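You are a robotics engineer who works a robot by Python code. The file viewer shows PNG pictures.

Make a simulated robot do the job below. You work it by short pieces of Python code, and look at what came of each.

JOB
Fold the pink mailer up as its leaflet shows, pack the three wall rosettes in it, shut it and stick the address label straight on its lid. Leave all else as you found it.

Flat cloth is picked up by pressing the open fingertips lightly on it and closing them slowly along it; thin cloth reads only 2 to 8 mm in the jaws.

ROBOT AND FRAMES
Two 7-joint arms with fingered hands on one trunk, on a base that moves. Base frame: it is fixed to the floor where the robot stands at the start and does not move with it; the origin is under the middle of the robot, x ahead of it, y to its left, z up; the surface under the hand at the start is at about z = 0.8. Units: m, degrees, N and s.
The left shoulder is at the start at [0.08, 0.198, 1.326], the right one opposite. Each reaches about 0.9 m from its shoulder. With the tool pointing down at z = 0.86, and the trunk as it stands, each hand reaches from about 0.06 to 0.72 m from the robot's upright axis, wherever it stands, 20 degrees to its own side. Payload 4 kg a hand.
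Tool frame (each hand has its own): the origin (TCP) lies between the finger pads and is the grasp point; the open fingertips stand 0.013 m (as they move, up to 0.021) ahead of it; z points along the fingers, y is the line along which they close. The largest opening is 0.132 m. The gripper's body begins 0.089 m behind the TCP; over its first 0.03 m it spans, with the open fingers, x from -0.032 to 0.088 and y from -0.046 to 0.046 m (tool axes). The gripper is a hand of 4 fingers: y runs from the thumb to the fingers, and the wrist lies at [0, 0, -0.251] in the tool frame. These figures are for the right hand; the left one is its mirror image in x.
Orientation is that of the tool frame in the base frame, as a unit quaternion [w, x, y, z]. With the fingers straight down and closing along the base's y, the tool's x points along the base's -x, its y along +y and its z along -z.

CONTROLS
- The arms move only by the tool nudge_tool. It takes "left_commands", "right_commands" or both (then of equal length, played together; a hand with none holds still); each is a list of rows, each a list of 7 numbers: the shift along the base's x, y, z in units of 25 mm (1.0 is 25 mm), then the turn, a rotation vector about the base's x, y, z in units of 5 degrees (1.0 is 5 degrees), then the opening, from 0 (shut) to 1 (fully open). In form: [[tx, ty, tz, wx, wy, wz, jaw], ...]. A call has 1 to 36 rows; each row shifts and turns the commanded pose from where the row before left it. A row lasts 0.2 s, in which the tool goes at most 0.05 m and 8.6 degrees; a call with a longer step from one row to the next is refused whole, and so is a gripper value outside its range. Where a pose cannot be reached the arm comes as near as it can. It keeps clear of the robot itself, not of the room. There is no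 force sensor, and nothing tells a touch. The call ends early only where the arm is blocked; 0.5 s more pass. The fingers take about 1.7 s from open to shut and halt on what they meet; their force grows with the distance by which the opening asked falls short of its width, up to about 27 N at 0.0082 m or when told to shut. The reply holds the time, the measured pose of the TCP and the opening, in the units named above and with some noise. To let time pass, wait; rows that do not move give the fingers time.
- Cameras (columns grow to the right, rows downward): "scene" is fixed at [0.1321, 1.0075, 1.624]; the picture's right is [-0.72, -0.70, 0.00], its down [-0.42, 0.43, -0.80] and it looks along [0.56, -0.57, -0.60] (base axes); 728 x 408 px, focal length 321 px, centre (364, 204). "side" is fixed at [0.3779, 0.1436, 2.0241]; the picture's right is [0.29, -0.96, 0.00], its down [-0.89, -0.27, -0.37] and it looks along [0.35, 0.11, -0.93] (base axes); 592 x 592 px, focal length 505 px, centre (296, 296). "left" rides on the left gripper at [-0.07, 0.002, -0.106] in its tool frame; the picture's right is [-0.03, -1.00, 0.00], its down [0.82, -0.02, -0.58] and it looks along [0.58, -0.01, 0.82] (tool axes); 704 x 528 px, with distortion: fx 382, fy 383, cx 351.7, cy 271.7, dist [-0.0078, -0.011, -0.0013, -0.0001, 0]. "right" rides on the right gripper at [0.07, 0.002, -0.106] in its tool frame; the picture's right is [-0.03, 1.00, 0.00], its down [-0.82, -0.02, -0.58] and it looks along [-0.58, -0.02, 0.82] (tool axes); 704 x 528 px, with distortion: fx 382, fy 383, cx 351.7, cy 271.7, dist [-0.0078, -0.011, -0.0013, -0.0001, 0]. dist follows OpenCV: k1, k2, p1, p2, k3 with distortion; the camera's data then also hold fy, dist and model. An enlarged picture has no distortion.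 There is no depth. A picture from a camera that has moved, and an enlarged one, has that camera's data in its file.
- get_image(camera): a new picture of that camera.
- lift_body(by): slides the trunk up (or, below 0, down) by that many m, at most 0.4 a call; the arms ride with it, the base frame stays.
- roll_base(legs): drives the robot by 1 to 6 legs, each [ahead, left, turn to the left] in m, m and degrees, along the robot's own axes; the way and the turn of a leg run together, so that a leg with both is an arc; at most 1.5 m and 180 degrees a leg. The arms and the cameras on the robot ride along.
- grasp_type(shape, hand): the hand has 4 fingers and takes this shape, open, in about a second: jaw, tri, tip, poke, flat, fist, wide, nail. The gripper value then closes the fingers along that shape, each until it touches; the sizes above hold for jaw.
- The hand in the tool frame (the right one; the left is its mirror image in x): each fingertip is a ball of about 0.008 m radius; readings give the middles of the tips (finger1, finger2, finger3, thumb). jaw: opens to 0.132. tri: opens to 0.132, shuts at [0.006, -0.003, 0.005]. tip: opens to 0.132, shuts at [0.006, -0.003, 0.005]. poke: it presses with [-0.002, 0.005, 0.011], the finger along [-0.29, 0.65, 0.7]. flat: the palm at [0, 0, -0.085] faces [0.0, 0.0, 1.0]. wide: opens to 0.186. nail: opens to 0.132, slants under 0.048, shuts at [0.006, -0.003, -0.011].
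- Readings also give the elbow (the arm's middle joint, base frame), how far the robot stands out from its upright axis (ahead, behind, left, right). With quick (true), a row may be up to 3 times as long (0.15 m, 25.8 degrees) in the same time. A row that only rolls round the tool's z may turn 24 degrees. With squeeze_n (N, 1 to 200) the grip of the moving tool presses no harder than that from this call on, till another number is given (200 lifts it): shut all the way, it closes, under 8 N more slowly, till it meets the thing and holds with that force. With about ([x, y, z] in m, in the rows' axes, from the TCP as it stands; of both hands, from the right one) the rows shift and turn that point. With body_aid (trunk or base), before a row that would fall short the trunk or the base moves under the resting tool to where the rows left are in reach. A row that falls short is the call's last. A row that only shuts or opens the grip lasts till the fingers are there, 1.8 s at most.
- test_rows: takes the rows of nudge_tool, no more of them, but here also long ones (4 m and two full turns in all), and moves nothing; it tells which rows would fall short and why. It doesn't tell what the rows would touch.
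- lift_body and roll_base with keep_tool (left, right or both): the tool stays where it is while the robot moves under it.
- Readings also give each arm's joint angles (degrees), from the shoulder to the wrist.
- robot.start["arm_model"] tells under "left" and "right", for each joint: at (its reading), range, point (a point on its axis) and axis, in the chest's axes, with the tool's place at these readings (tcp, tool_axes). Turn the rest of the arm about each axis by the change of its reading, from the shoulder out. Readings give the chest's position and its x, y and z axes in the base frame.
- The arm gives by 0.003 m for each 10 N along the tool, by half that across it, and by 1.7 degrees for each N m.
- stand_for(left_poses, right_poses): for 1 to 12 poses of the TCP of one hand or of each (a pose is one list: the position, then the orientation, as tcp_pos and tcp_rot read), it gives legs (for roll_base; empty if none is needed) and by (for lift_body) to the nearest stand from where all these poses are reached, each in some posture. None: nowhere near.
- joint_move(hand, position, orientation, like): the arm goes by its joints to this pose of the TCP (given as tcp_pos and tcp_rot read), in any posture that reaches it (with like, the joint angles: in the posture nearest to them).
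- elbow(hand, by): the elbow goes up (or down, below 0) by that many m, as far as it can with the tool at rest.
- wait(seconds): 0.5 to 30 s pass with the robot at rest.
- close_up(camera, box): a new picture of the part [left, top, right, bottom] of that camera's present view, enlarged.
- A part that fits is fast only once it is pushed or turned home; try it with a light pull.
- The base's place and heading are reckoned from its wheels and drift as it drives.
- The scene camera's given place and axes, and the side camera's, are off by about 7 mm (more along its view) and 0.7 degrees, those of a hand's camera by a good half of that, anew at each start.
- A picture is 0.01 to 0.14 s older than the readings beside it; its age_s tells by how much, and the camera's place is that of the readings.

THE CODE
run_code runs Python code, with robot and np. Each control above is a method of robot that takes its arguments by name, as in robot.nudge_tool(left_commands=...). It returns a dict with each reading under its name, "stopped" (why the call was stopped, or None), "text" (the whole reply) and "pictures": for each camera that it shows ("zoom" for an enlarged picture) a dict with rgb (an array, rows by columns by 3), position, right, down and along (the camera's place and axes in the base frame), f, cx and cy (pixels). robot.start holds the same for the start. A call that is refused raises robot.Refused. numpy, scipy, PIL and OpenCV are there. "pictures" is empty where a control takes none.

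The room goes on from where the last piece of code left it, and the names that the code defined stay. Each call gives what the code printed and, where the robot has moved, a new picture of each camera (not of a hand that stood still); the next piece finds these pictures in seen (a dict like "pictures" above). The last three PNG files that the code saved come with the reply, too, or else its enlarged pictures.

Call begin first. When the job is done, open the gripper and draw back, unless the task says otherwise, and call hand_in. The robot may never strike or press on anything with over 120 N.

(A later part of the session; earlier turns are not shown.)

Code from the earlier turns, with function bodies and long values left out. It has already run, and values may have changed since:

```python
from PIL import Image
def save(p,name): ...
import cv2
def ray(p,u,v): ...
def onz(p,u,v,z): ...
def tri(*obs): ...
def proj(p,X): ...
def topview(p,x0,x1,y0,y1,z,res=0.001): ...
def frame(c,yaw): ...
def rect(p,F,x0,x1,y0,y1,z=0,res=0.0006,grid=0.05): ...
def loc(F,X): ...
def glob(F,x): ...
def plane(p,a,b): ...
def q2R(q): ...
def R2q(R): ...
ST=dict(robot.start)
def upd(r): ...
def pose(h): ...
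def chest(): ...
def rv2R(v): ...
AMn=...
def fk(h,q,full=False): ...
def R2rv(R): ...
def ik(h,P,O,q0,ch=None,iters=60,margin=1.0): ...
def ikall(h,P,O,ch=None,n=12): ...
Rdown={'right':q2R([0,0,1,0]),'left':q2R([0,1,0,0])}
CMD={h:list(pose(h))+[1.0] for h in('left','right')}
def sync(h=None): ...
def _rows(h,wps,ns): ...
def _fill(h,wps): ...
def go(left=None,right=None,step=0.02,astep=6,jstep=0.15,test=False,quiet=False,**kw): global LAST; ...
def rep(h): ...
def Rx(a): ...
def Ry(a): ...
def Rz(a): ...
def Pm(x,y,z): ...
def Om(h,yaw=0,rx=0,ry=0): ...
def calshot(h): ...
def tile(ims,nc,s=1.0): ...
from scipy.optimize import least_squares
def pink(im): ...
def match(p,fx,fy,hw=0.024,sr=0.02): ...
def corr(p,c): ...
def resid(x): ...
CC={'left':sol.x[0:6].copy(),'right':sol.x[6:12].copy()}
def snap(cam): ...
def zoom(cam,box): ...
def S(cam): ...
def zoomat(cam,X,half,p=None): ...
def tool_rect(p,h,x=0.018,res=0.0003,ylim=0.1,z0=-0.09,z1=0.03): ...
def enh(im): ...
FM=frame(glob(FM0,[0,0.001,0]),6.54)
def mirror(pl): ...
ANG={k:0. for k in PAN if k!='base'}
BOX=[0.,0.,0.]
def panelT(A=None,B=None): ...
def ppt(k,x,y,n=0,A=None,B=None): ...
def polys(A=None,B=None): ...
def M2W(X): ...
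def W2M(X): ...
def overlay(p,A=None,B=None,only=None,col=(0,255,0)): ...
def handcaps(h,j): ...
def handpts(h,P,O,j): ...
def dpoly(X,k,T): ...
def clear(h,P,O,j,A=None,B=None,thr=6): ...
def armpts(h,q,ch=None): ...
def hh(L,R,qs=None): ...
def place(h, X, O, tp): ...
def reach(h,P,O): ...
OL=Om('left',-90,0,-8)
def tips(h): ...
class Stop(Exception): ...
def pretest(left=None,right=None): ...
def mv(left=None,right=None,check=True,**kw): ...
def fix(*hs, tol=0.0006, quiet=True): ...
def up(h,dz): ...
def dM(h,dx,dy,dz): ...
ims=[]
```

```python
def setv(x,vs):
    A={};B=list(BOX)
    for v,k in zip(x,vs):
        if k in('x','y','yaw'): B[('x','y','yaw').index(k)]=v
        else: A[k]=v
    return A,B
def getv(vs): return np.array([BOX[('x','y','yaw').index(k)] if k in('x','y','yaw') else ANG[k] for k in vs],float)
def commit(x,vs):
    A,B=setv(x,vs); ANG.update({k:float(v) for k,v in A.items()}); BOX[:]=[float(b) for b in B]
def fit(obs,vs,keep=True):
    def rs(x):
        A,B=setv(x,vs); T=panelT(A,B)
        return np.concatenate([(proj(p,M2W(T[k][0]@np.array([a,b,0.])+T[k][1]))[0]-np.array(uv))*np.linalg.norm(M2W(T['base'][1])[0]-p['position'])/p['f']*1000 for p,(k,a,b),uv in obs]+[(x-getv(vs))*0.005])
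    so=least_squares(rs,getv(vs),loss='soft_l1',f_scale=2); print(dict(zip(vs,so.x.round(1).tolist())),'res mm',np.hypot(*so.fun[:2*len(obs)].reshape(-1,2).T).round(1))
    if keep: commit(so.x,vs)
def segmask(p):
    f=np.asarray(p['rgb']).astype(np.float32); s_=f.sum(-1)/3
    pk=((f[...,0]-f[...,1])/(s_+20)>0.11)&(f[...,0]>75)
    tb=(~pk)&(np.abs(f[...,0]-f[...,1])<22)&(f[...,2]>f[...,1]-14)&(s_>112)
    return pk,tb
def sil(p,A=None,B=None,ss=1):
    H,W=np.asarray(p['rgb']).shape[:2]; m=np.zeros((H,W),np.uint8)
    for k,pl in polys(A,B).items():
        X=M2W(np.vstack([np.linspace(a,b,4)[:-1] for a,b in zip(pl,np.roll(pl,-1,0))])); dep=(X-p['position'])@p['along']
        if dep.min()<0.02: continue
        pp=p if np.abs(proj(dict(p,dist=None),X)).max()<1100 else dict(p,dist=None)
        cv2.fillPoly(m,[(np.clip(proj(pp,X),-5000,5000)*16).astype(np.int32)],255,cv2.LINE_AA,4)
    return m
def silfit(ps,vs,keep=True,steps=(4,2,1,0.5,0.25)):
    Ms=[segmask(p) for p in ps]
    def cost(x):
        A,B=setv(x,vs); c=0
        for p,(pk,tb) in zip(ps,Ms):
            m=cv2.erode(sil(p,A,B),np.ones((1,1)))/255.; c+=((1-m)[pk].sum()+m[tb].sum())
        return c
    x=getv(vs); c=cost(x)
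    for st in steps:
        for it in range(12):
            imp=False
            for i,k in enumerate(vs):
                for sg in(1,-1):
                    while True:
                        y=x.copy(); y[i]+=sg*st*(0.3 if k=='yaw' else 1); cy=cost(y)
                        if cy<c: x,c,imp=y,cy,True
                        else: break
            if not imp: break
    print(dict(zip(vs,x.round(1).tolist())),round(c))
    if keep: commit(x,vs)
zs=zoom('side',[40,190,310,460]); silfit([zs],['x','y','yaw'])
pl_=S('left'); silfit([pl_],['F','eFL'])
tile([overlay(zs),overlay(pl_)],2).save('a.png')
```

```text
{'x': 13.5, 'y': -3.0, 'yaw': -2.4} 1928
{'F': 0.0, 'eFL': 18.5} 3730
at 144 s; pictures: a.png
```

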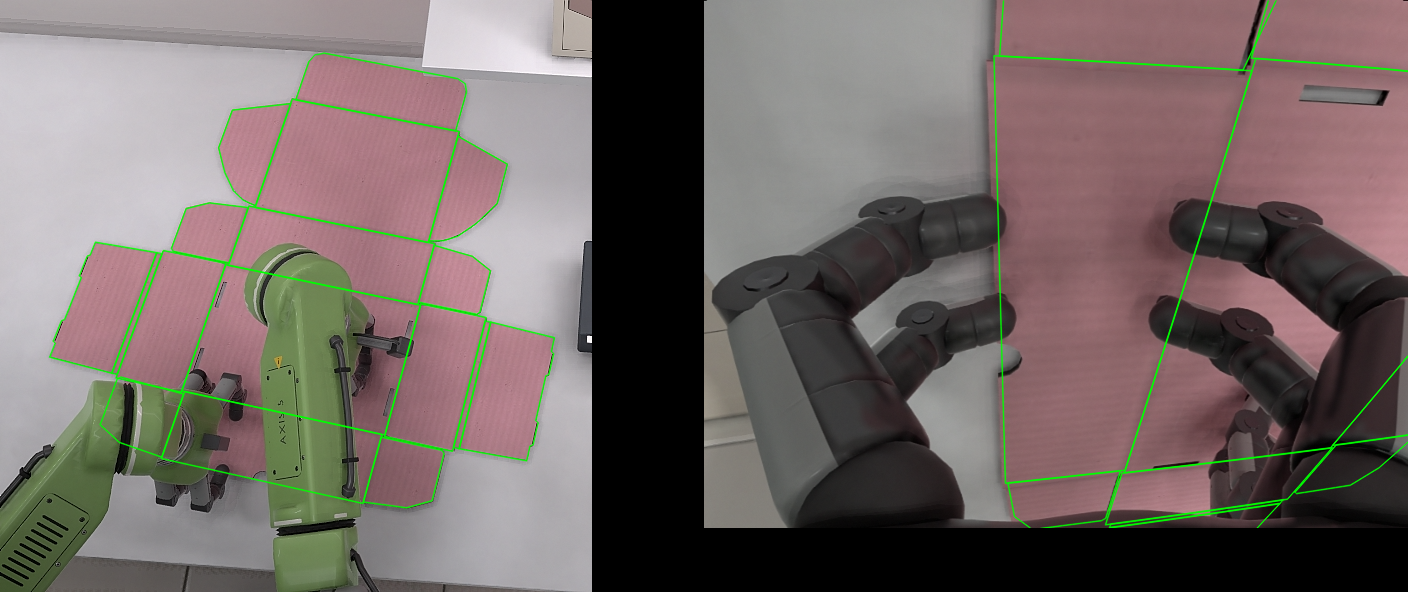

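```python
ANG['eFL']=0
fit([(pl_,('F',-153.5,114.7),(284,61)),(pl_,('F',-153.5,-114.7),(303,487)),(pl_,('base',-77,114.7),(540,74)),(pl_,('base',-77,-114.7),(415,475)),(pl_,('base',-56.5,109),(596,101)),(pl_,('base',-24.5,109),(679,105))],['x','y','yaw','F'],keep=False)
mv(right=[(Pm(-20,-60,60),None,0.5),(Pm(-140,-60,40),Om('right',90,12),1.0)])
save(zoomat('right',Pm(-135,42,8),110),'a.png')
```

```text
{'x': 12.0, 'y': -4.6, 'yaw': -2.5, 'F': 1.2} res mm [0.7 2.7 1.6 2.9 1.7 1.1]
right M: [-140.4  -61.4   42. ] err [-0.4 -1.4  2. ] aerr [-0.2  0.2 -0.2] w 0.0846 q [-15 -36  52  88 147 126 -26]
at 147 s; pictures: scene, right, side, a.png
```

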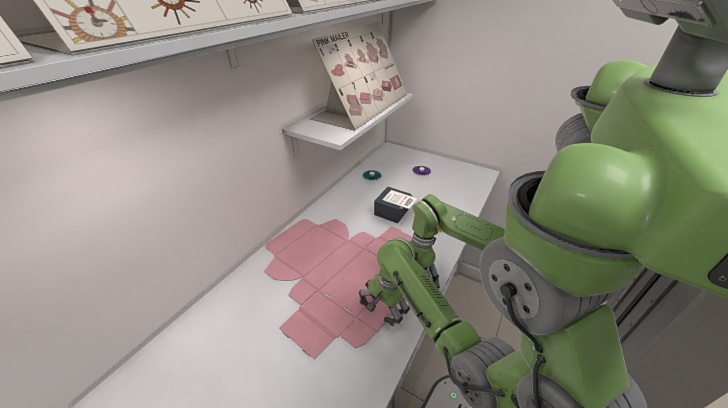

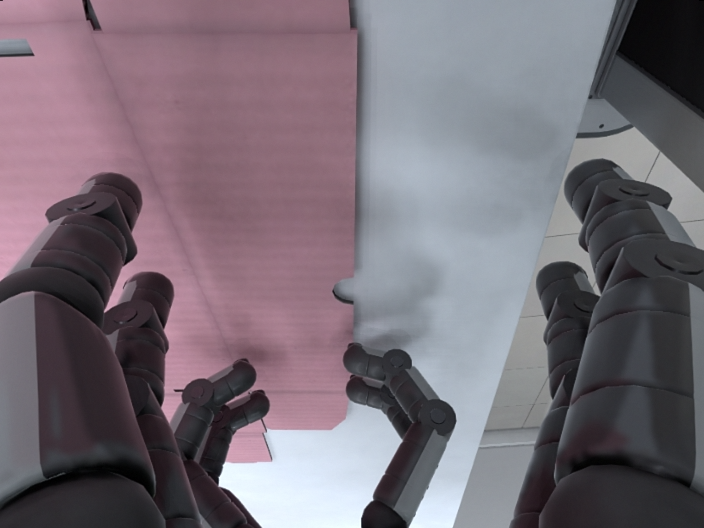

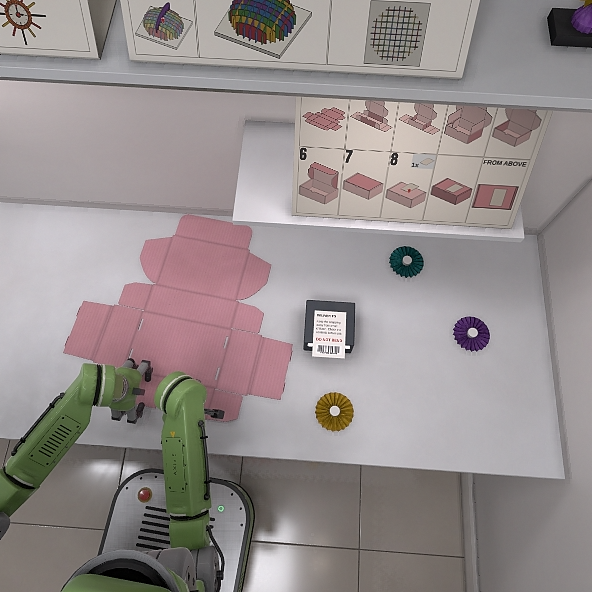

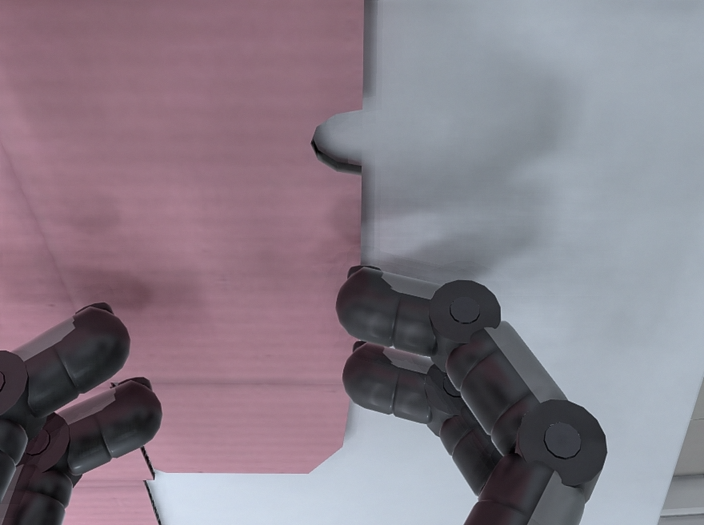

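```python
mv(left=[(Pm(-60,170,140),Om('left',-30))],right=[(Pm(-60,-170,140),Om('right',30))]); 
upd(robot.grasp_type(shape='jaw',hand='left')); CMD['left'][2]=1.0
def tiltO(h,az,tilt,yaw=0):
    # tool z leans by tilt toward azimuth az (0=+x, 90=+y)
    return Rz(az)@Ry(-tilt)@Rz(-az)@Rz(yaw)@Rdown[h]
for dist,zc in((0.53,1.33),(0.6,1.28)):
  for br in (1,-1):
    for (x,y,z) in((0,-0.15,0.04),(0.1,-0.12,0.15)):
        print('dist',dist,'branch',br,(x,y,z))
        line=''
        for az in range(0,360,45):
            best=None;q=np.array([-10,0,50,50,125*br,135*br,0.]);res_=[]
            for t in range(0,91,10):
                O=tiltO('right',az,t); 
                m=AMn['right']['rng'].copy(); AMn['right']['rng'][6]=[-400,400]
                q,e=ik('right',[dist+x,y,0.8+z],O,q,(np.array([0,0,zc]),np.eye(3))); AMn['right']['rng'][:]=m
                if e>1e-3: break
                best=t
            line+=' az%d:%s'%(az,best)
        print(line)
s=snap('side'); 
E=np.array([W2M(onz(s,*uv,0.8)) for uv in[(0,438),(200,452),(566,478)]]); print(E,np.degrees(np.arctan2(E[2,0]-E[0,0],E[0,1]-E[2,1])))
```

```text
left M: [-60.1 169.5 141.6] err [-0.1 -0.5  1.6] aerr [ 0.3  0.3 -0.1] w 0.0482 q [ -6 -29  77  65 120 148   5]
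right M: [ -59.5 -169.5  138.9] err [ 0.5  0.5 -1.1] aerr [ 0.2 -0.1  0.1] w 0.132 q [ -3 -27  70  71 117 152   0]
dist 0.53 branch 1 (0, -0.15, 0.04)
 az0:90 az45:20 az90:30 az135:40 az180:30 az225:30 az270:60 az315:90
dist 0.53 branch 1 (0.1, -0.12, 0.15)
 az0:90 az45:30 az90:30 az135:20 az180:10 az225:20 az270:40 az315:90
dist 0.53 branch -1 (0, -0.15, 0.04)
 az0:None az45:None az90:None az135:None az180:None az225:None az270:None az315:None
dist 0.53 branch -1 (0.1, -0.12, 0.15)
 az0:None az45:None az90:None az135:None az180:None az225:None az270:None az315:None
dist 0.6 branch 1 (0, -0.15, 0.04)
 az0:90 az45:20 az90:30 az135:20 az180:20 az225:20 az270:50 az315:90
dist 0.6 branch 1 (0.1, -0.12, 0.15)
 az0:90 az45:30 az90:20 az135:0 az180:0 az225:0 az270:10 az315:90
dist 0.6 branch -1 (0, -0.15, 0.04)
 az0:None az45:None az90:None az135:None az180:None az225:None az270:None az315:None
dist 0.6 branch -1 (0.1, -0.12, 0.15)
 az0:None az45:None az90:None az135:None az180:None az225:None az270:None az315:None
[[-267.5361  352.5934    0.    ]
 [-218.7552 -116.1742    0.    ]
 [-132.7134 -950.9609    0.    ]] 5.904934786466277
at 151 s; pictures: scene, right, left, side
```

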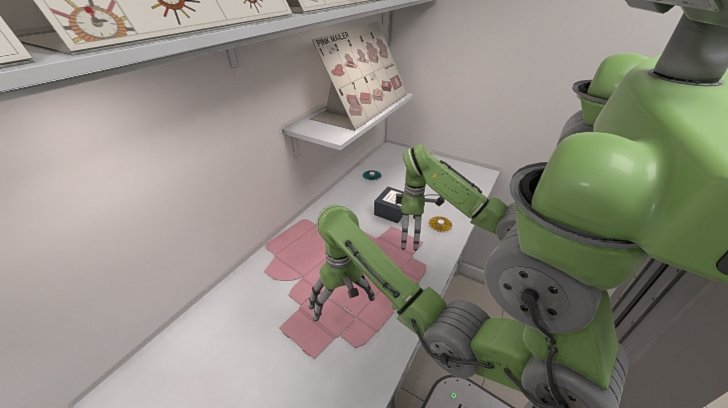

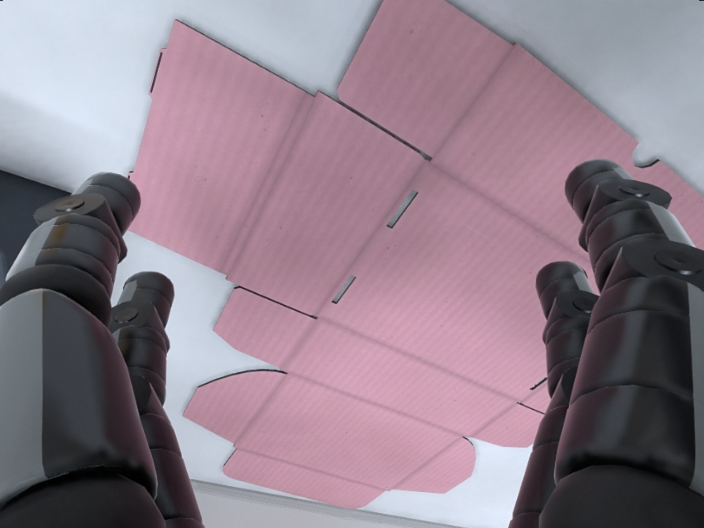

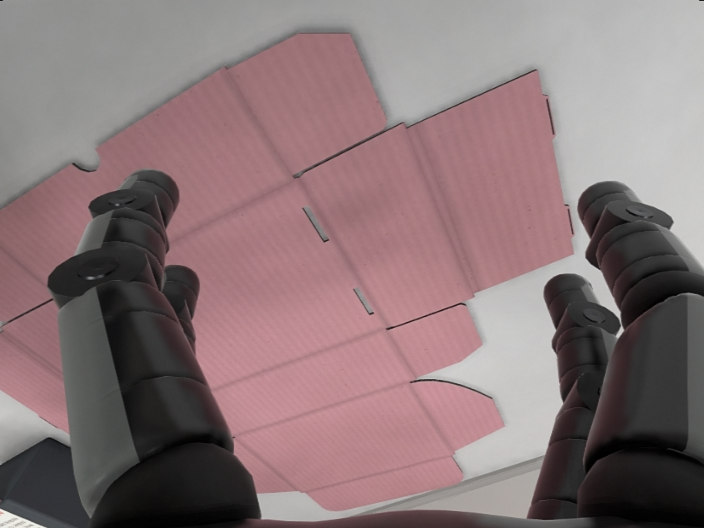

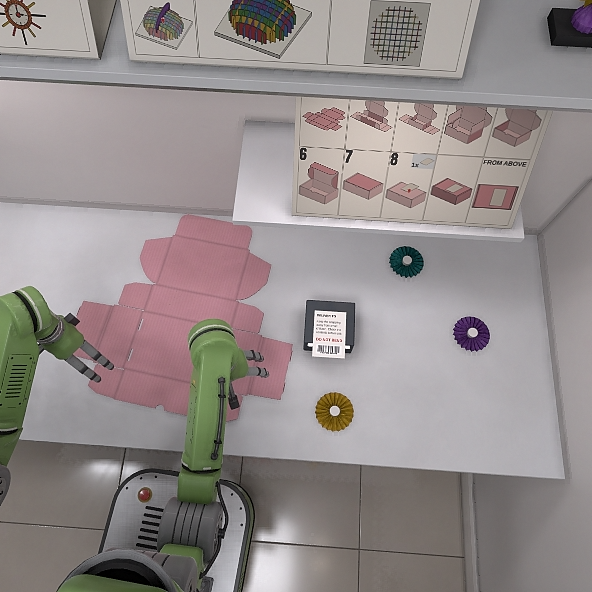

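```python
for dist,zc in((0.53,1.33),(0.6,1.28)):
  for br in (-1,):
    for (x,y,z) in((0,-0.15,0.04),(0.1,-0.12,0.15),(-0.12,-0.05,0.04),(0,-0.28,0.04)):
        print('dist',dist,'branch',br,(x,y,z))
        line=''
        for az in range(0,360,45):
            best=None;q=np.array([-10,0,50,50,55,-135,120.]);res_=[]
            for t in range(0,91,10):
                O=tiltO('right',az,t); 
                m=AMn['right']['rng'].copy(); AMn['right']['rng'][6]=[-400,400]
                q,e=ik('right',[dist+x,y,0.8+z],O,q,(np.array([0,0,zc]),np.eye(3))); AMn['right']['rng'][:]=m
                if e>1e-3: break
                best=t
                if t==0 and az==0: print(q.round())
            line+=' az%d:%s'%(az,best)
        print(line)
```

```text
dist 0.53 branch -1 (0, -0.15, 0.04)
[  -6.   11.   21.   74.   50. -134.  -34.]
 az0:90 az45:90 az90:70 az135:40 az180:30 az225:30 az270:60 az315:90
dist 0.53 branch -1 (0.1, -0.12, 0.15)
[  -8.   38.   15.   57.   57. -144.  -25.]
 az0:90 az45:90 az90:70 az135:20 az180:10 az225:20 az270:40 az315:90
dist 0.53 branch -1 (-0.12, -0.05, 0.04)
[ -24.   -9.   30.   89.   56. -143.  -10.]
 az0:90 az45:90 az90:90 az135:70 az180:50 az225:50 az270:60 az315:90
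dist 0.53 branch -1 (0, -0.28, 0.04)
[  10.   13.   18.   75.   50. -135.  -50.]
 az0:90 az45:90 az90:50 az135:30 az180:30 az225:40 az270:70 az315:90
dist 0.6 branch -1 (0, -0.15, 0.04)
[  -5.   28.   16.   62.   51. -136.  -34.]
 az0:90 az45:90 az90:60 az135:20 az180:20 az225:20 az270:50 az315:90
dist 0.6 branch -1 (0.1, -0.12, 0.15)
[  -7.   67.   -2.   37.   45. -127.  -38.]
 az0:90 az45:90 az90:40 az135:0 az180:0 az225:0 az270:10 az315:90
dist 0.6 branch -1 (-0.12, -0.05, 0.04)
[ -20.    3.   32.   79.   64. -153.   -5.]
 az0:90 az45:90 az90:90 az135:60 az180:40 az225:40 az270:60 az315:90
dist 0.6 branch -1 (0, -0.28, 0.04)
[   9.   30.   13.   63.   51. -136.  -48.]
 az0:90 az45:90 az90:40 az135:20 az180:20 az225:20 az270:60 az315:90
at 151 s; pictures: none, as the robot has not moved
```

```python
FT=frame(Pm(-128,92,0),6.54+5.9)
def drive_to(X,hd):
    x,y,h=ST['robot x, y, heading']
    if abs(hd-h)>0.5:
        r=upd(robot.roll_base(legs=[[0,0,float(hd-h)]])); print(r['stopped'])
    x,y,h=ST['robot x, y, heading']; d=Rz(h).T@np.array([X[0]-x,X[1]-y,0])
    r=upd(robot.roll_base(legs=[[float(d[0]),float(d[1]),0]])); print(r['stopped'],r['robot x, y, heading'])
    upd(robot.wait(seconds=2)); sync()
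def reframe(Fn):
    global FM
    c=Pm(BOX[0],BOX[1],0); a=np.degrees(np.arctan2(FM[1][1,0],FM[1][0,0]))+BOX[2]
    FM=Fn; BOX[:]=[*W2M(c)[:2],a-np.degrees(np.arctan2(FM[1][1,0],FM[1][0,0]))]
reframe(FT); print(BOX)
drive_to(Pm(-560,0,0),12.44)
mv(left=[(Pm(-20,200,200),Om('left',0,0,-45)),(Pm(60,200,250),Om('left',0,0,-85))],right=[(Pm(-20,-200,200),Om('right',0,0,-45)),(Pm(60,-200,250),Om('right',0,0,-85))],step=0.03)
for h in('left','right'):
    print(ikall(h,*CMD[h][:2],n=8))
```

```text
[np.float64(130.98515762729167), np.float64(-109.04191158152702), np.float64(-8.300000000000002)]
None
None [-0.0774, 0.4721, 12.8]
left hand would fall short: row 2 (row 2: joint 5 at its end (1 is at the shoulder); short by 0.045 m and 19.0 degrees; another posture of the arm reaches the last pose; with body_aid the robot looks for a place from which the rows are in reach)
right hand would fall short: row 2 (row 2: joint 5 at its end (1 is at the shoulder); short by 0.033 m and 14.0 degrees; another posture of the arm reaches the last pose; with body_aid the robot looks for a place from which the rows are in reach)
left fingertips at the last pose, as now bent (base frame): [[0.493, 0.729, 1.031], [0.496, 0.73, 1.067], [0.464, 0.874, 1.067], [0.461, 0.874, 1.031]]
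right fingertips at the last pose, as now bent (base frame): [[0.548, 0.483, 1.033], [0.551, 0.484, 1.069], [0.583, 0.339, 1.069], [0.58, 0.338, 1.032]]
Traceback (most recent call last):
  File "code27", line 16, in <module>
    mv(left=[(Pm(-20,200,200),Om('left',0,0,-45)),(Pm(60,200,250),Om('left',0,0,-85))],right=[(Pm(-20,-200,200),Om('right',0,0,-45)),(Pm(60,-200,250),Om('right',0,0,-85))],step=0.03)
    ~~^^^^^^^^^^^^^^^^^^^^^^^^^^^^^^^^^^^^^^^^^^^^^^^^^^^^^^^^^^^^^^^^^^^^^^^^^^^^^^^^^^^^^^^^^^^^^^^^^^^^^^^^^^^^^^^^^^^^^^^^^^^^^^^^^^^^^^^^^^^^^^^^^^^^^^^^^^^^^^^^^^^^^^^^^^^^^^^^
  File "code19", line 15, in mv
    if not ok: print(t); raise Stop('unreachable')
                         ^^^^^^^^^^^^^^^^^^^^^^^^^
Stop: unreachable
at 156 s; pictures: scene, right, left, side
```

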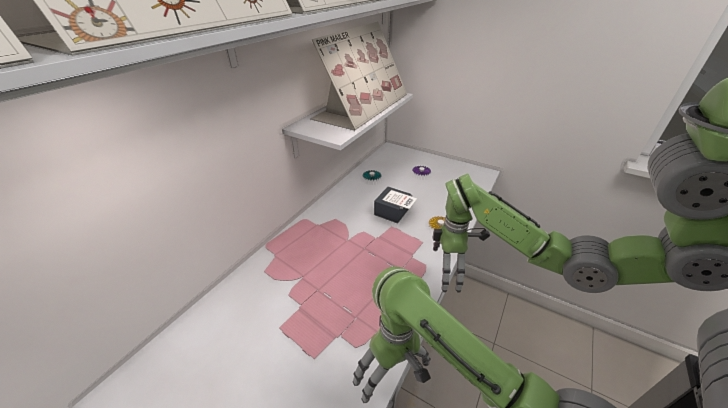

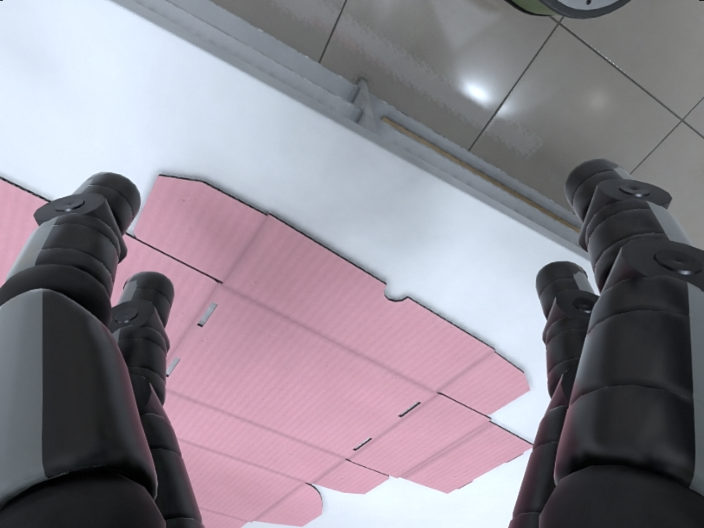

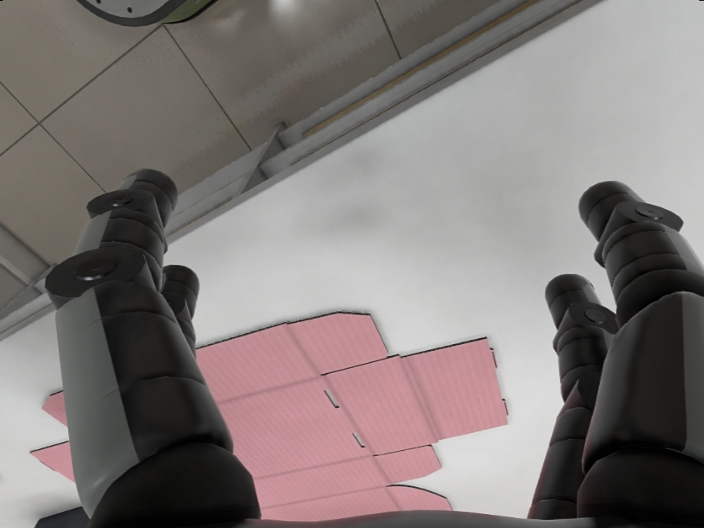

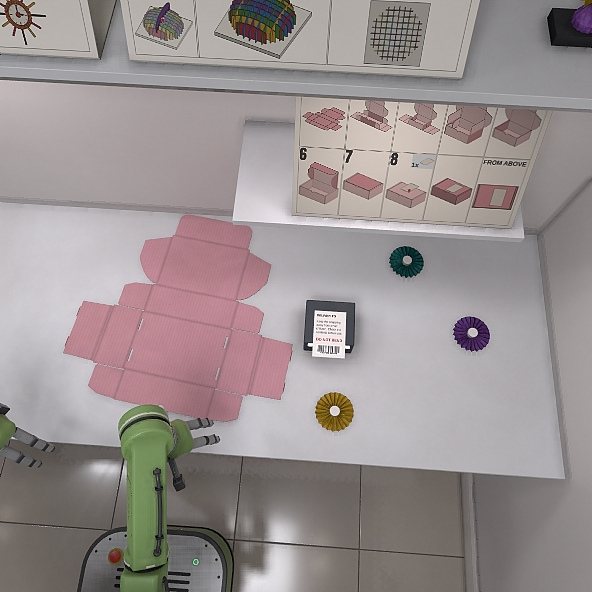

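```python
def fkw(h,q):
    c,Rc=chest(); P,O=fk(h,q); return c+Rc@P,Rc@O
def jpath(h,q1):
    q0=np.array(ST[h+'_joint angles']); return np.array([W2M(fkw(h,q0+(np.array(q1)-q0)*t)[0]) for t in np.linspace(0,1,7)]).round()
def jmove(h,q=None,P=None,O=None):
    if P is None: P,O=fkw(h,q)
    kw=dict(hand=h,position=[float(v) for v in P],orientation=R2q(O))
    if q is not None: kw['like']=[float(v) for v in q]
    r=upd(robot.joint_move(**kw)); upd(robot.wait(seconds=0.5)); sync(h); print(r['stopped']); rep(h)
for h,sg in(('left',1),('right',-1)):
    print(ST[h+'_joint angles'])
    qf,e=ik(h,Pm(-60,200*sg,170),Om(h),[0,0,50,70,55,-140,-30]); print(qf.round(),e)
    q0=np.array(ST[h+'_joint angles']); 
    mids=[np.array([10,-20,60,60,110,70,0.]),np.array([10,-20,60,60,90,15,-10.]),np.array([10,-20,60,60,70,-70,-20.])]
    for q in mids+[qf]:
        pth=jpath(h,q); print(pth[[0,3,6]].tolist(),pth[:,2].min())
        assert pth[:,2].min()>100 and pth[:,0].max()<200
        jmove(h,q)
```

```text
[-6.1, -28.6, 76.6, 64.6, 119.5, 148.0, 5.0]
[   1.  -11.   66.   62.   72. -161.  -19.] 1.964002855991818e-05
[[-113.0, 157.0, 143.0], [-42.0, 337.0, 138.0], [19.0, 454.0, 185.0]] 131.0
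None
left M: [ 19.2 453.7 183.9] err [0. 0. 0.] aerr [0. 0. 0.] w 0.1316 q [ 10 -19  57  63 109  71   0]
[[16.0, 453.0, 187.0], [80.0, 437.0, 284.0], [130.0, 362.0, 342.0]] 187.0
None
left M: [130.3 362.7 342.3] err [0. 0. 0.] aerr [0. 0. 0.] w 0.1316 q [ 10 -19  57  64  96  15 -16]
[[127.0, 361.0, 345.0], [146.0, 208.0, 324.0], [80.0, 125.0, 190.0]] 190.0
None
left M: [ 80.5 125.7 189.4] err [0. 0. 0.] aerr [0. 0. 0.] w 0.1316 q [ 10 -22  64  58  70 -69 -20]
[[79.0, 123.0, 192.0], [-9.0, 103.0, 157.0], [-58.0, 200.0, 173.0]] 154.0
None
left M: [-58.8 199.4 172.3] err [0. 0. 0.] aerr [0. 0. 0.] w 0.1316 q [   0  -16   80   50   60 -148  -30]
[-2.8, -27.1, 70.4, 71.4, 116.5, 152.3, -0.1]
[  -0.  -12.   67.   62.   72. -161.  -18.] 1.9503468907873243e-05
[[-114.0, -182.0, 140.0], [-46.0, -355.0, 136.0], [28.0, -457.0, 184.0]] 129.0
None
right M: [  27.7 -457.3  184.5] err [0. 0. 0.] aerr [0. 0. 0.] w 0.132 q [ 10 -15  47  71 111  72  -4]
[[25.0, -458.0, 184.0], [86.0, -443.0, 283.0], [137.0, -362.0, 338.0]] 184.0
None
right M: [ 136.6 -362.   338.7] err [0. 0. 0.] aerr [0. 0. 0.] w 0.132 q [ 10 -16  51  69 104  16 -24]
[[133.0, -364.0, 339.0], [149.0, -208.0, 330.0], [83.0, -126.0, 187.0]] 187.0
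None
right M: [  83.1 -125.4  186.6] err [0. 0. 0.] aerr [0. 0. 0.] w 0.132 q [ 10 -21  62  59  71 -70 -20]
[[79.0, -128.0, 188.0], [-13.0, -106.0, 155.0], [-62.0, -200.0, 170.0]] 151.0
None
right M: [ -61.4 -199.4  169.6] err [0. 0. 0.] aerr [0. 0. 0.] w 0.132 q [   0  -19   81   50   60 -148  -30]
at 178 s; pictures: scene, right, left, side
```

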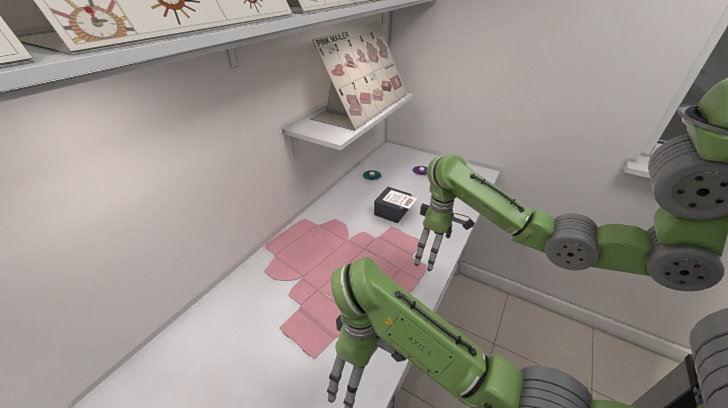

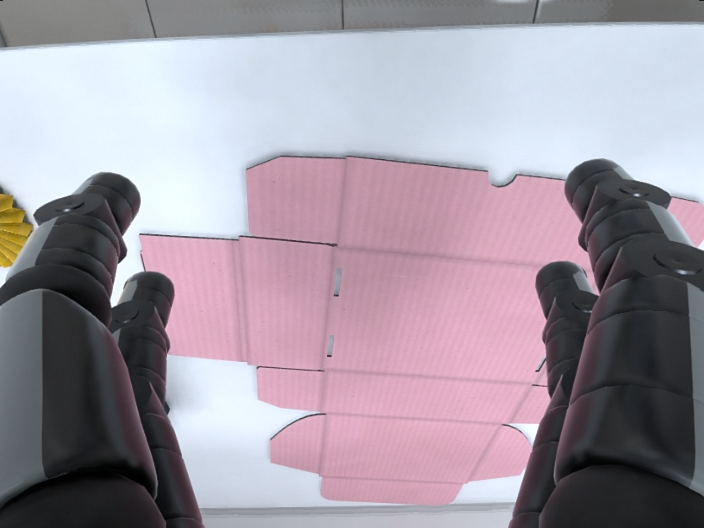

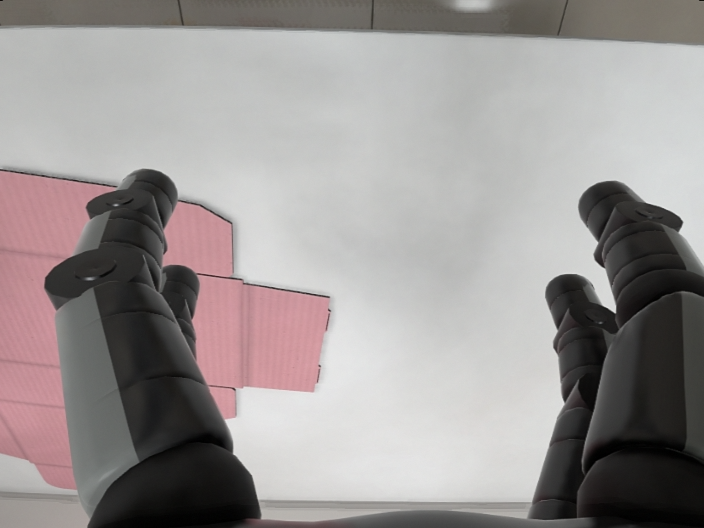

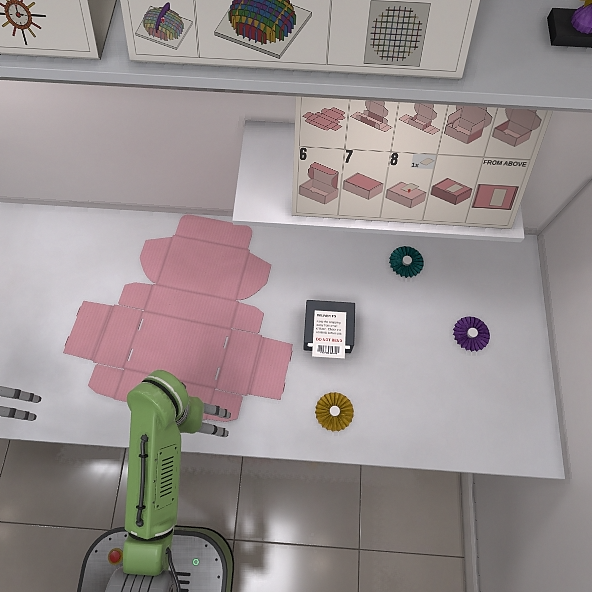

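```python
DR=[np.eye(3),np.zeros(3)]
def cam_fix(p,cam):
    q=corr(p,CC[cam])
    if cam in('side','scene'):
        q['position']=DR[0]@q['position']+DR[1]
        for k in('right','down','along'): q[k]=DR[0]@q[k]
    return q
def snap(cam):
    r=robot.get_image(camera=cam); upd(r); return cam_fix(r['pictures'][cam],cam)
def zoom(cam,box):
    r=robot.close_up(camera=cam,box=[int(b) for b in box]); return cam_fix(r['pictures']['zoom'],cam)
def S(cam): return cam_fix(seen[cam],cam)
def redrift(Bfixed,Bhand):
    R=Rz(Bhand[2]-Bfixed[2]); t=Pm(Bhand[0],Bhand[1],0)-R@Pm(Bfixed[0],Bfixed[1],0)
    DR[0],DR[1]=R@DR[0],R@DR[1]+t
zs=zoom('side',[40,190,310,460]); silfit([zs],['x','y','yaw']); B1=list(BOX)
pr,pl_=S('right'),S('left'); silfit([pr,pl_],['x','y','yaw']); redrift(B1,list(BOX))
for p,uvs in((pr,[(10,48),(350,35),(690,24)]),(pl_,[(10,27),(350,33),(690,43)])):
    print([W2M(onz(p,*uv,0.8)).round(1)[:2] for uv in uvs])
tile([overlay(pr),overlay(pl_)],2).save('a.png')
```

```text
{'x': 131.0, 'y': -109.3, 'yaw': -8.3} 2237
{'x': 131.0, 'y': -112.3, 'yaw': -8.3} 12471
[array([-115.1, -413.2]), array([-112.1, -198.4]), array([-113.1,   11.4])]
[array([-113.1,  -26.8]), array([-111.4,  188.2]), array([-112.8,  407.5])]
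at 178 s; pictures: a.png
```

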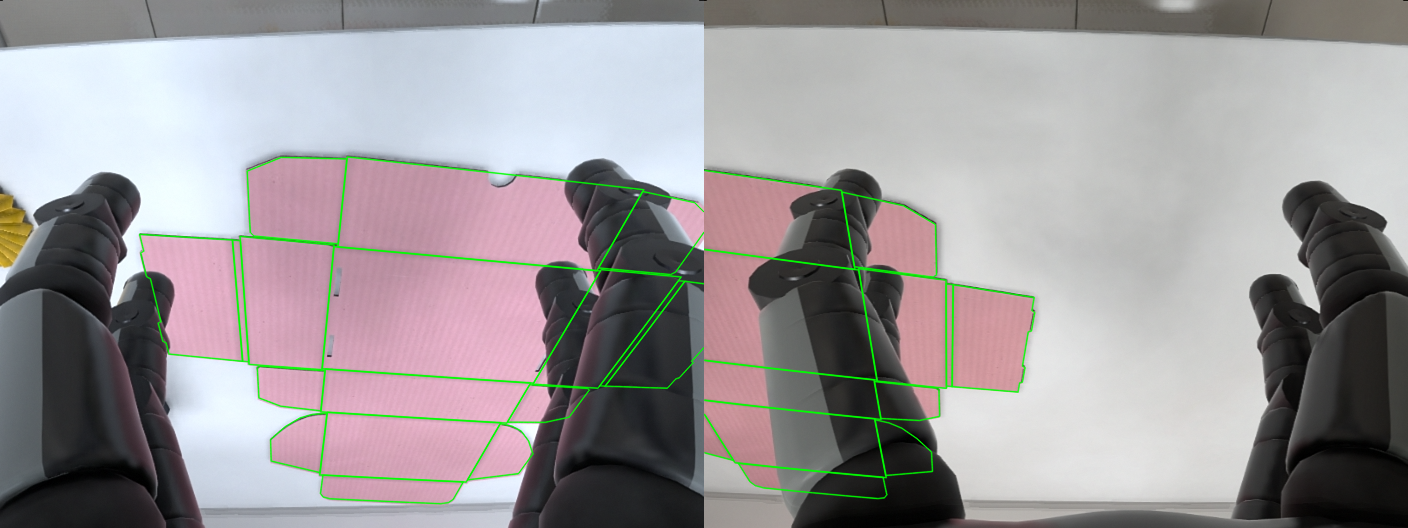

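```python
def Bp(x,y,z,B=None):
    B=BOX if B is None else B
    return Rz(B[2])@np.array([x,y,z],float)+[B[0],B[1],0]
def OB(h,yaw=0,rx=0,ry=0,B=None):
    B=BOX if B is None else B
    return FM[1]@Rz(B[2])@Rx(rx)@Ry(ry)@Rz(yaw)@Rdown[h]
SG={'left':1,'right':-1}
def presspose(h,x,y,z,B=None,ry=-20):
    O=OB(h,-90*SG[h],0,ry,B); return (place(h,Bp(x,y,z,B),O,(0,0,5)),O,0.0)
W={h:[presspose(h,-30,85*SG[h],45)] for h in SG}
print(hh(W['left'][0],W['right'][0]),[reach(h,*W[h][0][:2]) for h in SG])
mv(left=[(Pm(30,120,110),Om('left',-45,0,-10),0.3)]+W['left'],right=[(Pm(30,-200,110),Om('right',45,0,-10),0.3)]+W['right'],step=0.03); fix('left','right')
mv(**{h:[presspose(h,-30,85*SG[h],18)] for h in SG},step=0.008)
mv(**{h:[presspose(h,-30,85*SG[h],10)] for h in SG},step=0.003)
print(tips('left')[:,2],tips('right')[:,2])
B0=np.array(BOX); B1=np.array([0,0,0.])
mv(**{h:[presspose(h,-30,85*SG[h],10,B0+(B1-B0)*t) for t in np.linspace(0.1,1,10)] for h in SG},step=0.008)
print(tips('left')[:,2],tips('right')[:,2])
BOX[:]=[0,0,0]
zs=zoom('side',[0,230,290,520]); silfit([zs],['x','y','yaw']); Image.fromarray(overlay(zs)).save('a.png')
```

```text
(94.0, 'wrist', 'wrist') [(array([ -22,   32,   14,   47,   21,  -87, -140]), 0.2), (array([  -3,   13,   24,   64,   25,  -97, -139]), 0.0)]
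left M: [112.9 -23.7  50.4] err [ 1.  -0.1  0.7] aerr [0.2 0.  0. ] w 0.0001 q [ -23   28   23   42   21  -88 -140]
right M: [  87.1 -193.8   51.3] err [-0.2 -2.   1.6] aerr [ 0.  -0.1  0.3] w 0.0 q [  -2   10   30   62   26  -98 -140]
left M: [111.7 -26.5  21.7] err [-0.2 -2.9 -1. ] aerr [ 0.2 -0.1  0. ] w 0.0001 q [ -23   29   20   40   18  -83 -141]
right M: [  87.5 -188.8   21.9] err [ 0.2  3.  -0.8] aerr [ 0.1 -0.1  0.2] w 0.0 q [  -2   11   27   60   24  -94 -140]
left M: [110.1 -23.6  16.6] err [-1.7  0.   1.9] aerr [ 0.2 -0.3  0.3] w 0.0001 q [ -23   30   19   40   18  -82 -141]
right M: [  86.8 -189.8   16.7] err [-0.5  2.1  2. ] aerr [-0.  -0.1  0.1] w 0.0 q [  -2   11   27   60   24  -93 -141]
[10.8253 11.1932 14.8024 15.2621] [10.1716 10.9805 13.5226 13.7815]
left M: [-33.1  84.5  15.4] err [-1.4 -0.5  0.7] aerr [-0.   0.3  0. ] w 0.0001 q [ -18  -14   40   75   25  -99 -133]
right M: [-29.3 -84.6  16.9] err [2.4 0.4 2.2] aerr [-0.  -0.4  0.1] w 0.0 q [ -18  -12   36   79   24 -100 -131]
[ 9.5837 10.13   12.5998 13.9368] [11.0155 11.1645 13.749  14.0129]
{'x': 105.8, 'y': -89.5, 'yaw': -8.1} 1359
at 192 s; pictures: scene, right, left, side, a.png
```

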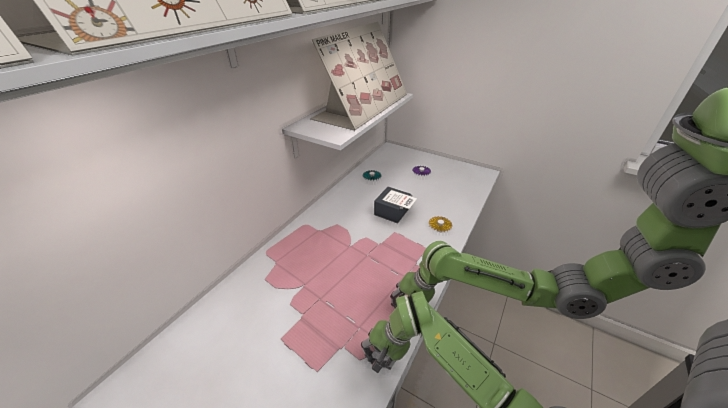

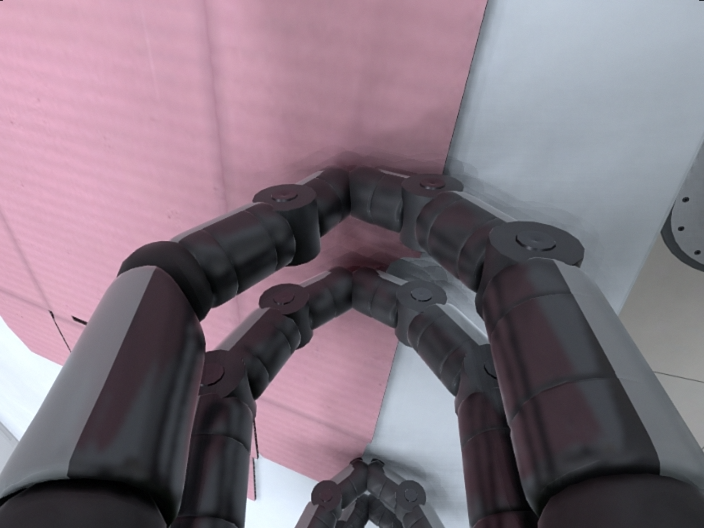

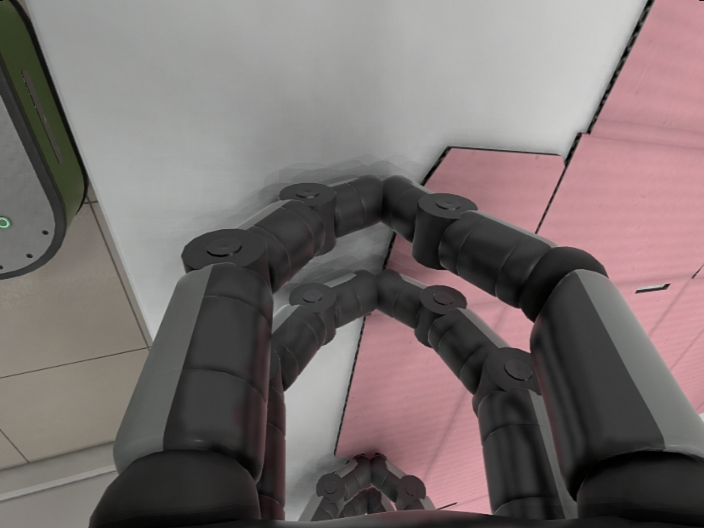

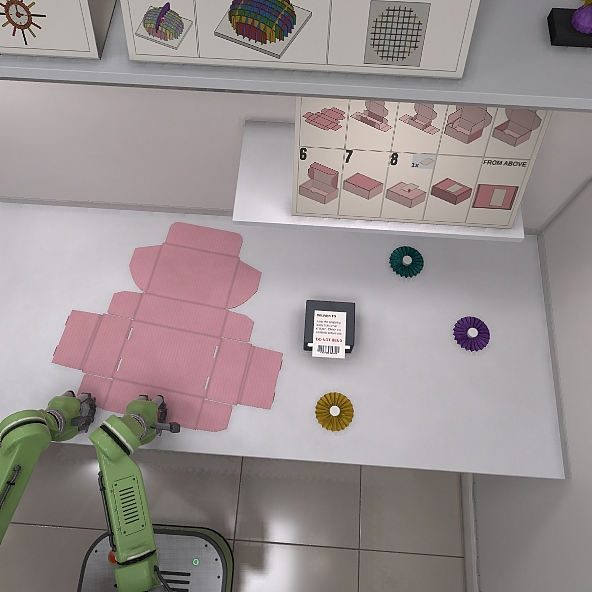

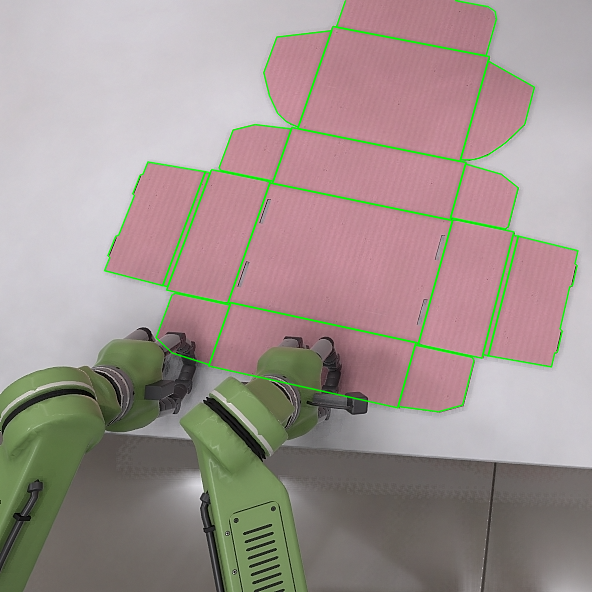

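```python
def padpose(h,x,y,z,B=None,ry=-8,j=0.85):
    O=OB(h,0,0,ry,B); return (place(h,Bp(x,y,z,B),O,(-18*SG[h],0,5)),O,j)
W={h:[padpose(h,-45,100*SG[h],40)] for h in SG}
print(hh(W['left'][0],W['right'][0]),[reach(h,*W[h][0][:2]) for h in SG])
mv(left=[(up('left',40),),(Pm(0,70,70),Om('left',-40,0,-10),0.4)]+W['left'],right=[(up('right',40),),(Pm(0,-150,70),Om('right',40,0,-10),0.4)]+W['right'],step=0.03); fix('left','right')
mv(**{h:[padpose(h,-45,100*SG[h],16)] for h in SG},step=0.008)
mv(**{h:[padpose(h,-45,100*SG[h],7.5)] for h in SG},step=0.003)
print(tips('left')[:,2],tips('right')[:,2])
B0=np.array(BOX); B1=np.array([0,0,0.])
mv(**{h:[padpose(h,-45,100*SG[h],7.5,B0+(B1-B0)*t) for t in np.linspace(0.1,0.5,5)] for h in SG},step=0.008)
print(tips('left')[:,2],tips('right')[:,2]); print(B0+(B1-B0)*0.5)
zs=zoom('side',[0,210,290,500]); silfit([zs],['x','y','yaw']); Image.fromarray(overlay(zs)).save('a.png')
```

```text
(55.4, 'tip++', 'tip-+') [(array([-19,  33,  28,  29,  29, -98, -50]), 0.1), (array([  -2,   14,   37,   47,   34, -110,  -44]), 0.0)]
left M: [93.5 13.  47. ] err [ 1.3 -0.5 -0.5] aerr [0.2 0.3 0.4] w 0.111 q [-19  32  29  29  29 -99 -49]
right M: [  65.4 -181.8   46.9] err [ 1.3  2.8 -0.6] aerr [ 0.1 -0.1  0. ] w 0.1085 q [  -2   12   41   45   34 -110  -44]
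left M: [92.8 11.8 22.5] err [ 0.5 -1.6 -1. ] aerr [-0.1 -0.2  0. ] w 0.1129 q [-19  33  25  28  26 -94 -52]
right M: [  63.3 -185.9   25.3] err [-0.8 -1.3  1.8] aerr [0.  0.4 0. ] w 0.1095 q [  -2   13   38   44   32 -106  -46]
left M: [93.3 13.5 18.5] err [1.1 0.1 3.5] aerr [-0.2 -0.2 -0.3] w 0.1131 q [-19  35  24  27  26 -92 -52]
right M: [  63.6 -185.3   19.9] err [-0.4 -0.7  4.9] aerr [ 0.2  0.1 -0.1] w 0.1096 q [  -2   14   37   43   32 -104  -47]
[11.5032 15.3439 15.4181 10.1299] [12.9327 16.946  17.711  11.7879]
left M: [32.4 57.  18.9] err [ 0.2 -0.   3.9] aerr [-0.5 -0.5 -0.1] w 0.113 q [ -16    9   43   43   31 -103  -46]
right M: [  17.  -142.5   19.5] err [-1.   0.   4.5] aerr [ 0.1 -0.3 -0.2] w 0.1123 q [  -7    1   44   52   33 -108  -43]
[11.7892 16.2259 15.5563 10.0488] [12.3505 16.5876 17.5041 10.5184]
[ 52.875 -44.75   -4.05 ]
{'x': 83.2, 'y': -69.0, 'yaw': -5.2} 1791
at 203 s; pictures: scene, right, left, side, a.png
```

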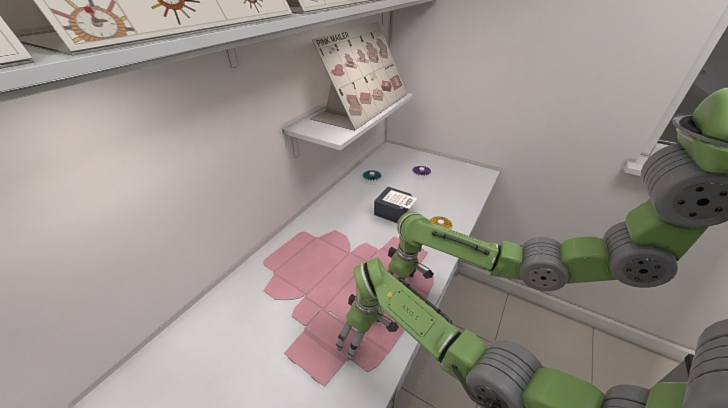

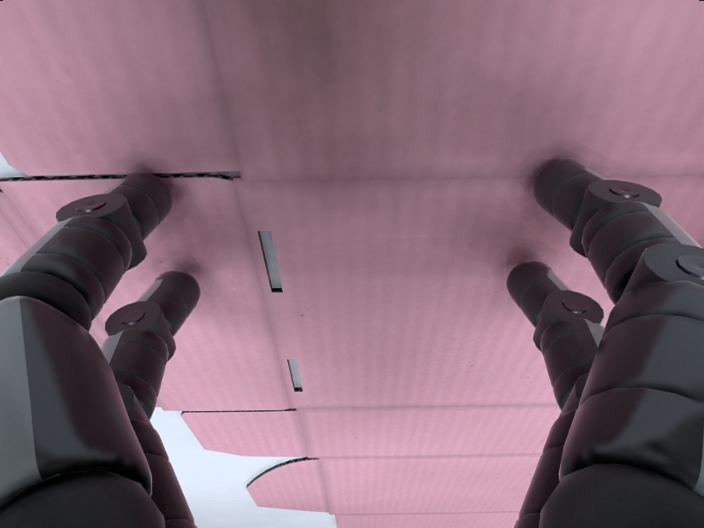

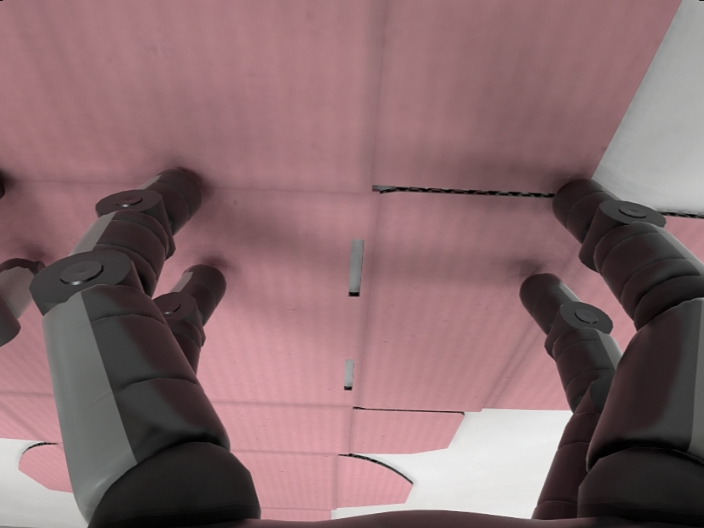

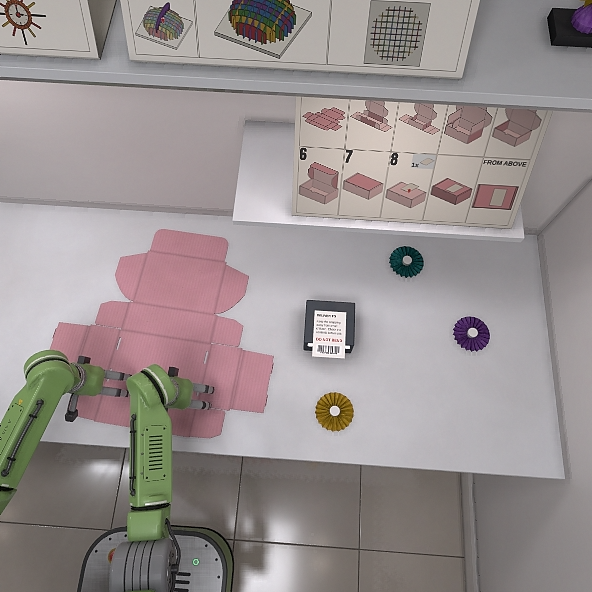

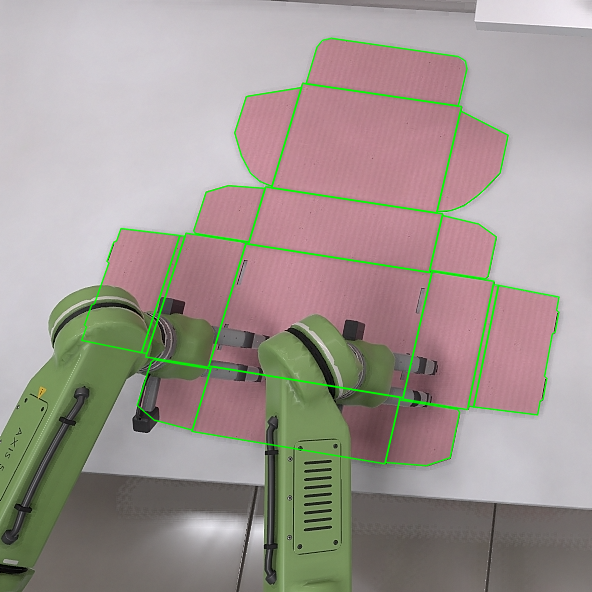

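```python
def hookpose(h,x,y,z,B=None,ry=-22):
    O=OB(h,-90*SG[h],0,ry,B); return (place(h,Bp(x,y,z,B),O,(0,0,5)),O,0.0)
W={h:[hookpose(h,97,238*SG[h],40)] for h in SG}
print([reach(h,*W[h][0][:2]) for h in SG]); print('dispenser',W2M(onz(S('side'),305,301,0.87)),W2M(onz(S('side'),304,352,0.87)),'yellow',W2M(onz(S('side'),334,411,0.82)))
mv(left=[(up('left',40),),(Pm(80,130,70),Om('left',-45,0,-15),0.4)]+W['left'],right=[(up('right',40),),(Pm(70,-260,70),Om('right',45,0,-15),0.4)]+W['right'],step=0.03); fix('left','right')
mv(**{h:[hookpose(h,97,238*SG[h],12)] for h in SG},step=0.006)
print(tips('left')[:,2],tips('right')[:,2])
B0=np.array(BOX); B1=np.array([0,B0[1]+5,0.])
mv(**{h:[hookpose(h,84,238*SG[h],11.5)]+[hookpose(h,84,238*SG[h],11.5,B0+(B1-B0)*t) for t in np.linspace(0.1,1,10)] for h in SG},step=0.008)
print(tips('left')[:,2],tips('right')[:,2])
BOX[:]=B1
zs=zoom('side',[0,230,290,520]); silfit([zs],['x','y','yaw']); Image.fromarray(overlay(zs)).save('a.png')
```

```text
[(array([  -3,   48,    8,   28,   21,  -72, -163]), 0.1), (array([  11,   31,   19,   42,   26,  -83, -162]), 0.0)]
dispenser [ 252.0197 -421.2338   70.    ] [ 123.7823 -426.6878   70.    ] yellow [  -0.2139 -505.6281   20.    ]
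left M: [199.1 160.3  41.6] err [-0.6  1.  -3. ] aerr [-0.3  0.2 -0.1] w 0.0 q [  -3   44   12   30   22  -75 -162]
right M: [ 156.6 -314.9   46.2] err [ 0.4 -0.2  1.6] aerr [0.2 0.2 0.2] w 0.0 q [  12   30   19   45   28  -86 -162]
left M: [198.6 157.4  18.3] err [-1.1 -1.9  1.7] aerr [-0.  -0.1 -0. ] w 0.0 q [  -3   48    6   27   20  -68 -164]
right M: [ 156.  -314.9   16.7] err [-0.2 -0.2  0.1] aerr [-0.   0.   0.1] w 0.0 q [  12   31   16   42   25  -80 -164]
[11.1289 13.493  16.298  15.9072] [ 8.1692 11.1719 14.8752 13.4102]
left M: [ 80.  171.5  20.1] err [-2.2 -2.5  4. ] aerr [ 0.2 -0.2 -0.3] w 0.0 q [  -3    6   33   59   25  -90 -151]
right M: [  84.3 -300.9   16.1] err [ 2.2  1.1 -0. ] aerr [-0.1 -0.2  0. ] w 0.0 q [  13   10   27   61   32  -90 -166]
[12.9813 15.2278 18.0528 17.7719] [ 9.6131 10.5397 14.2852 12.9805]
{'x': 65.0, 'y': -54.8, 'yaw': -13.2} 1562
at 217 s; pictures: scene, right, left, side, a.png
```

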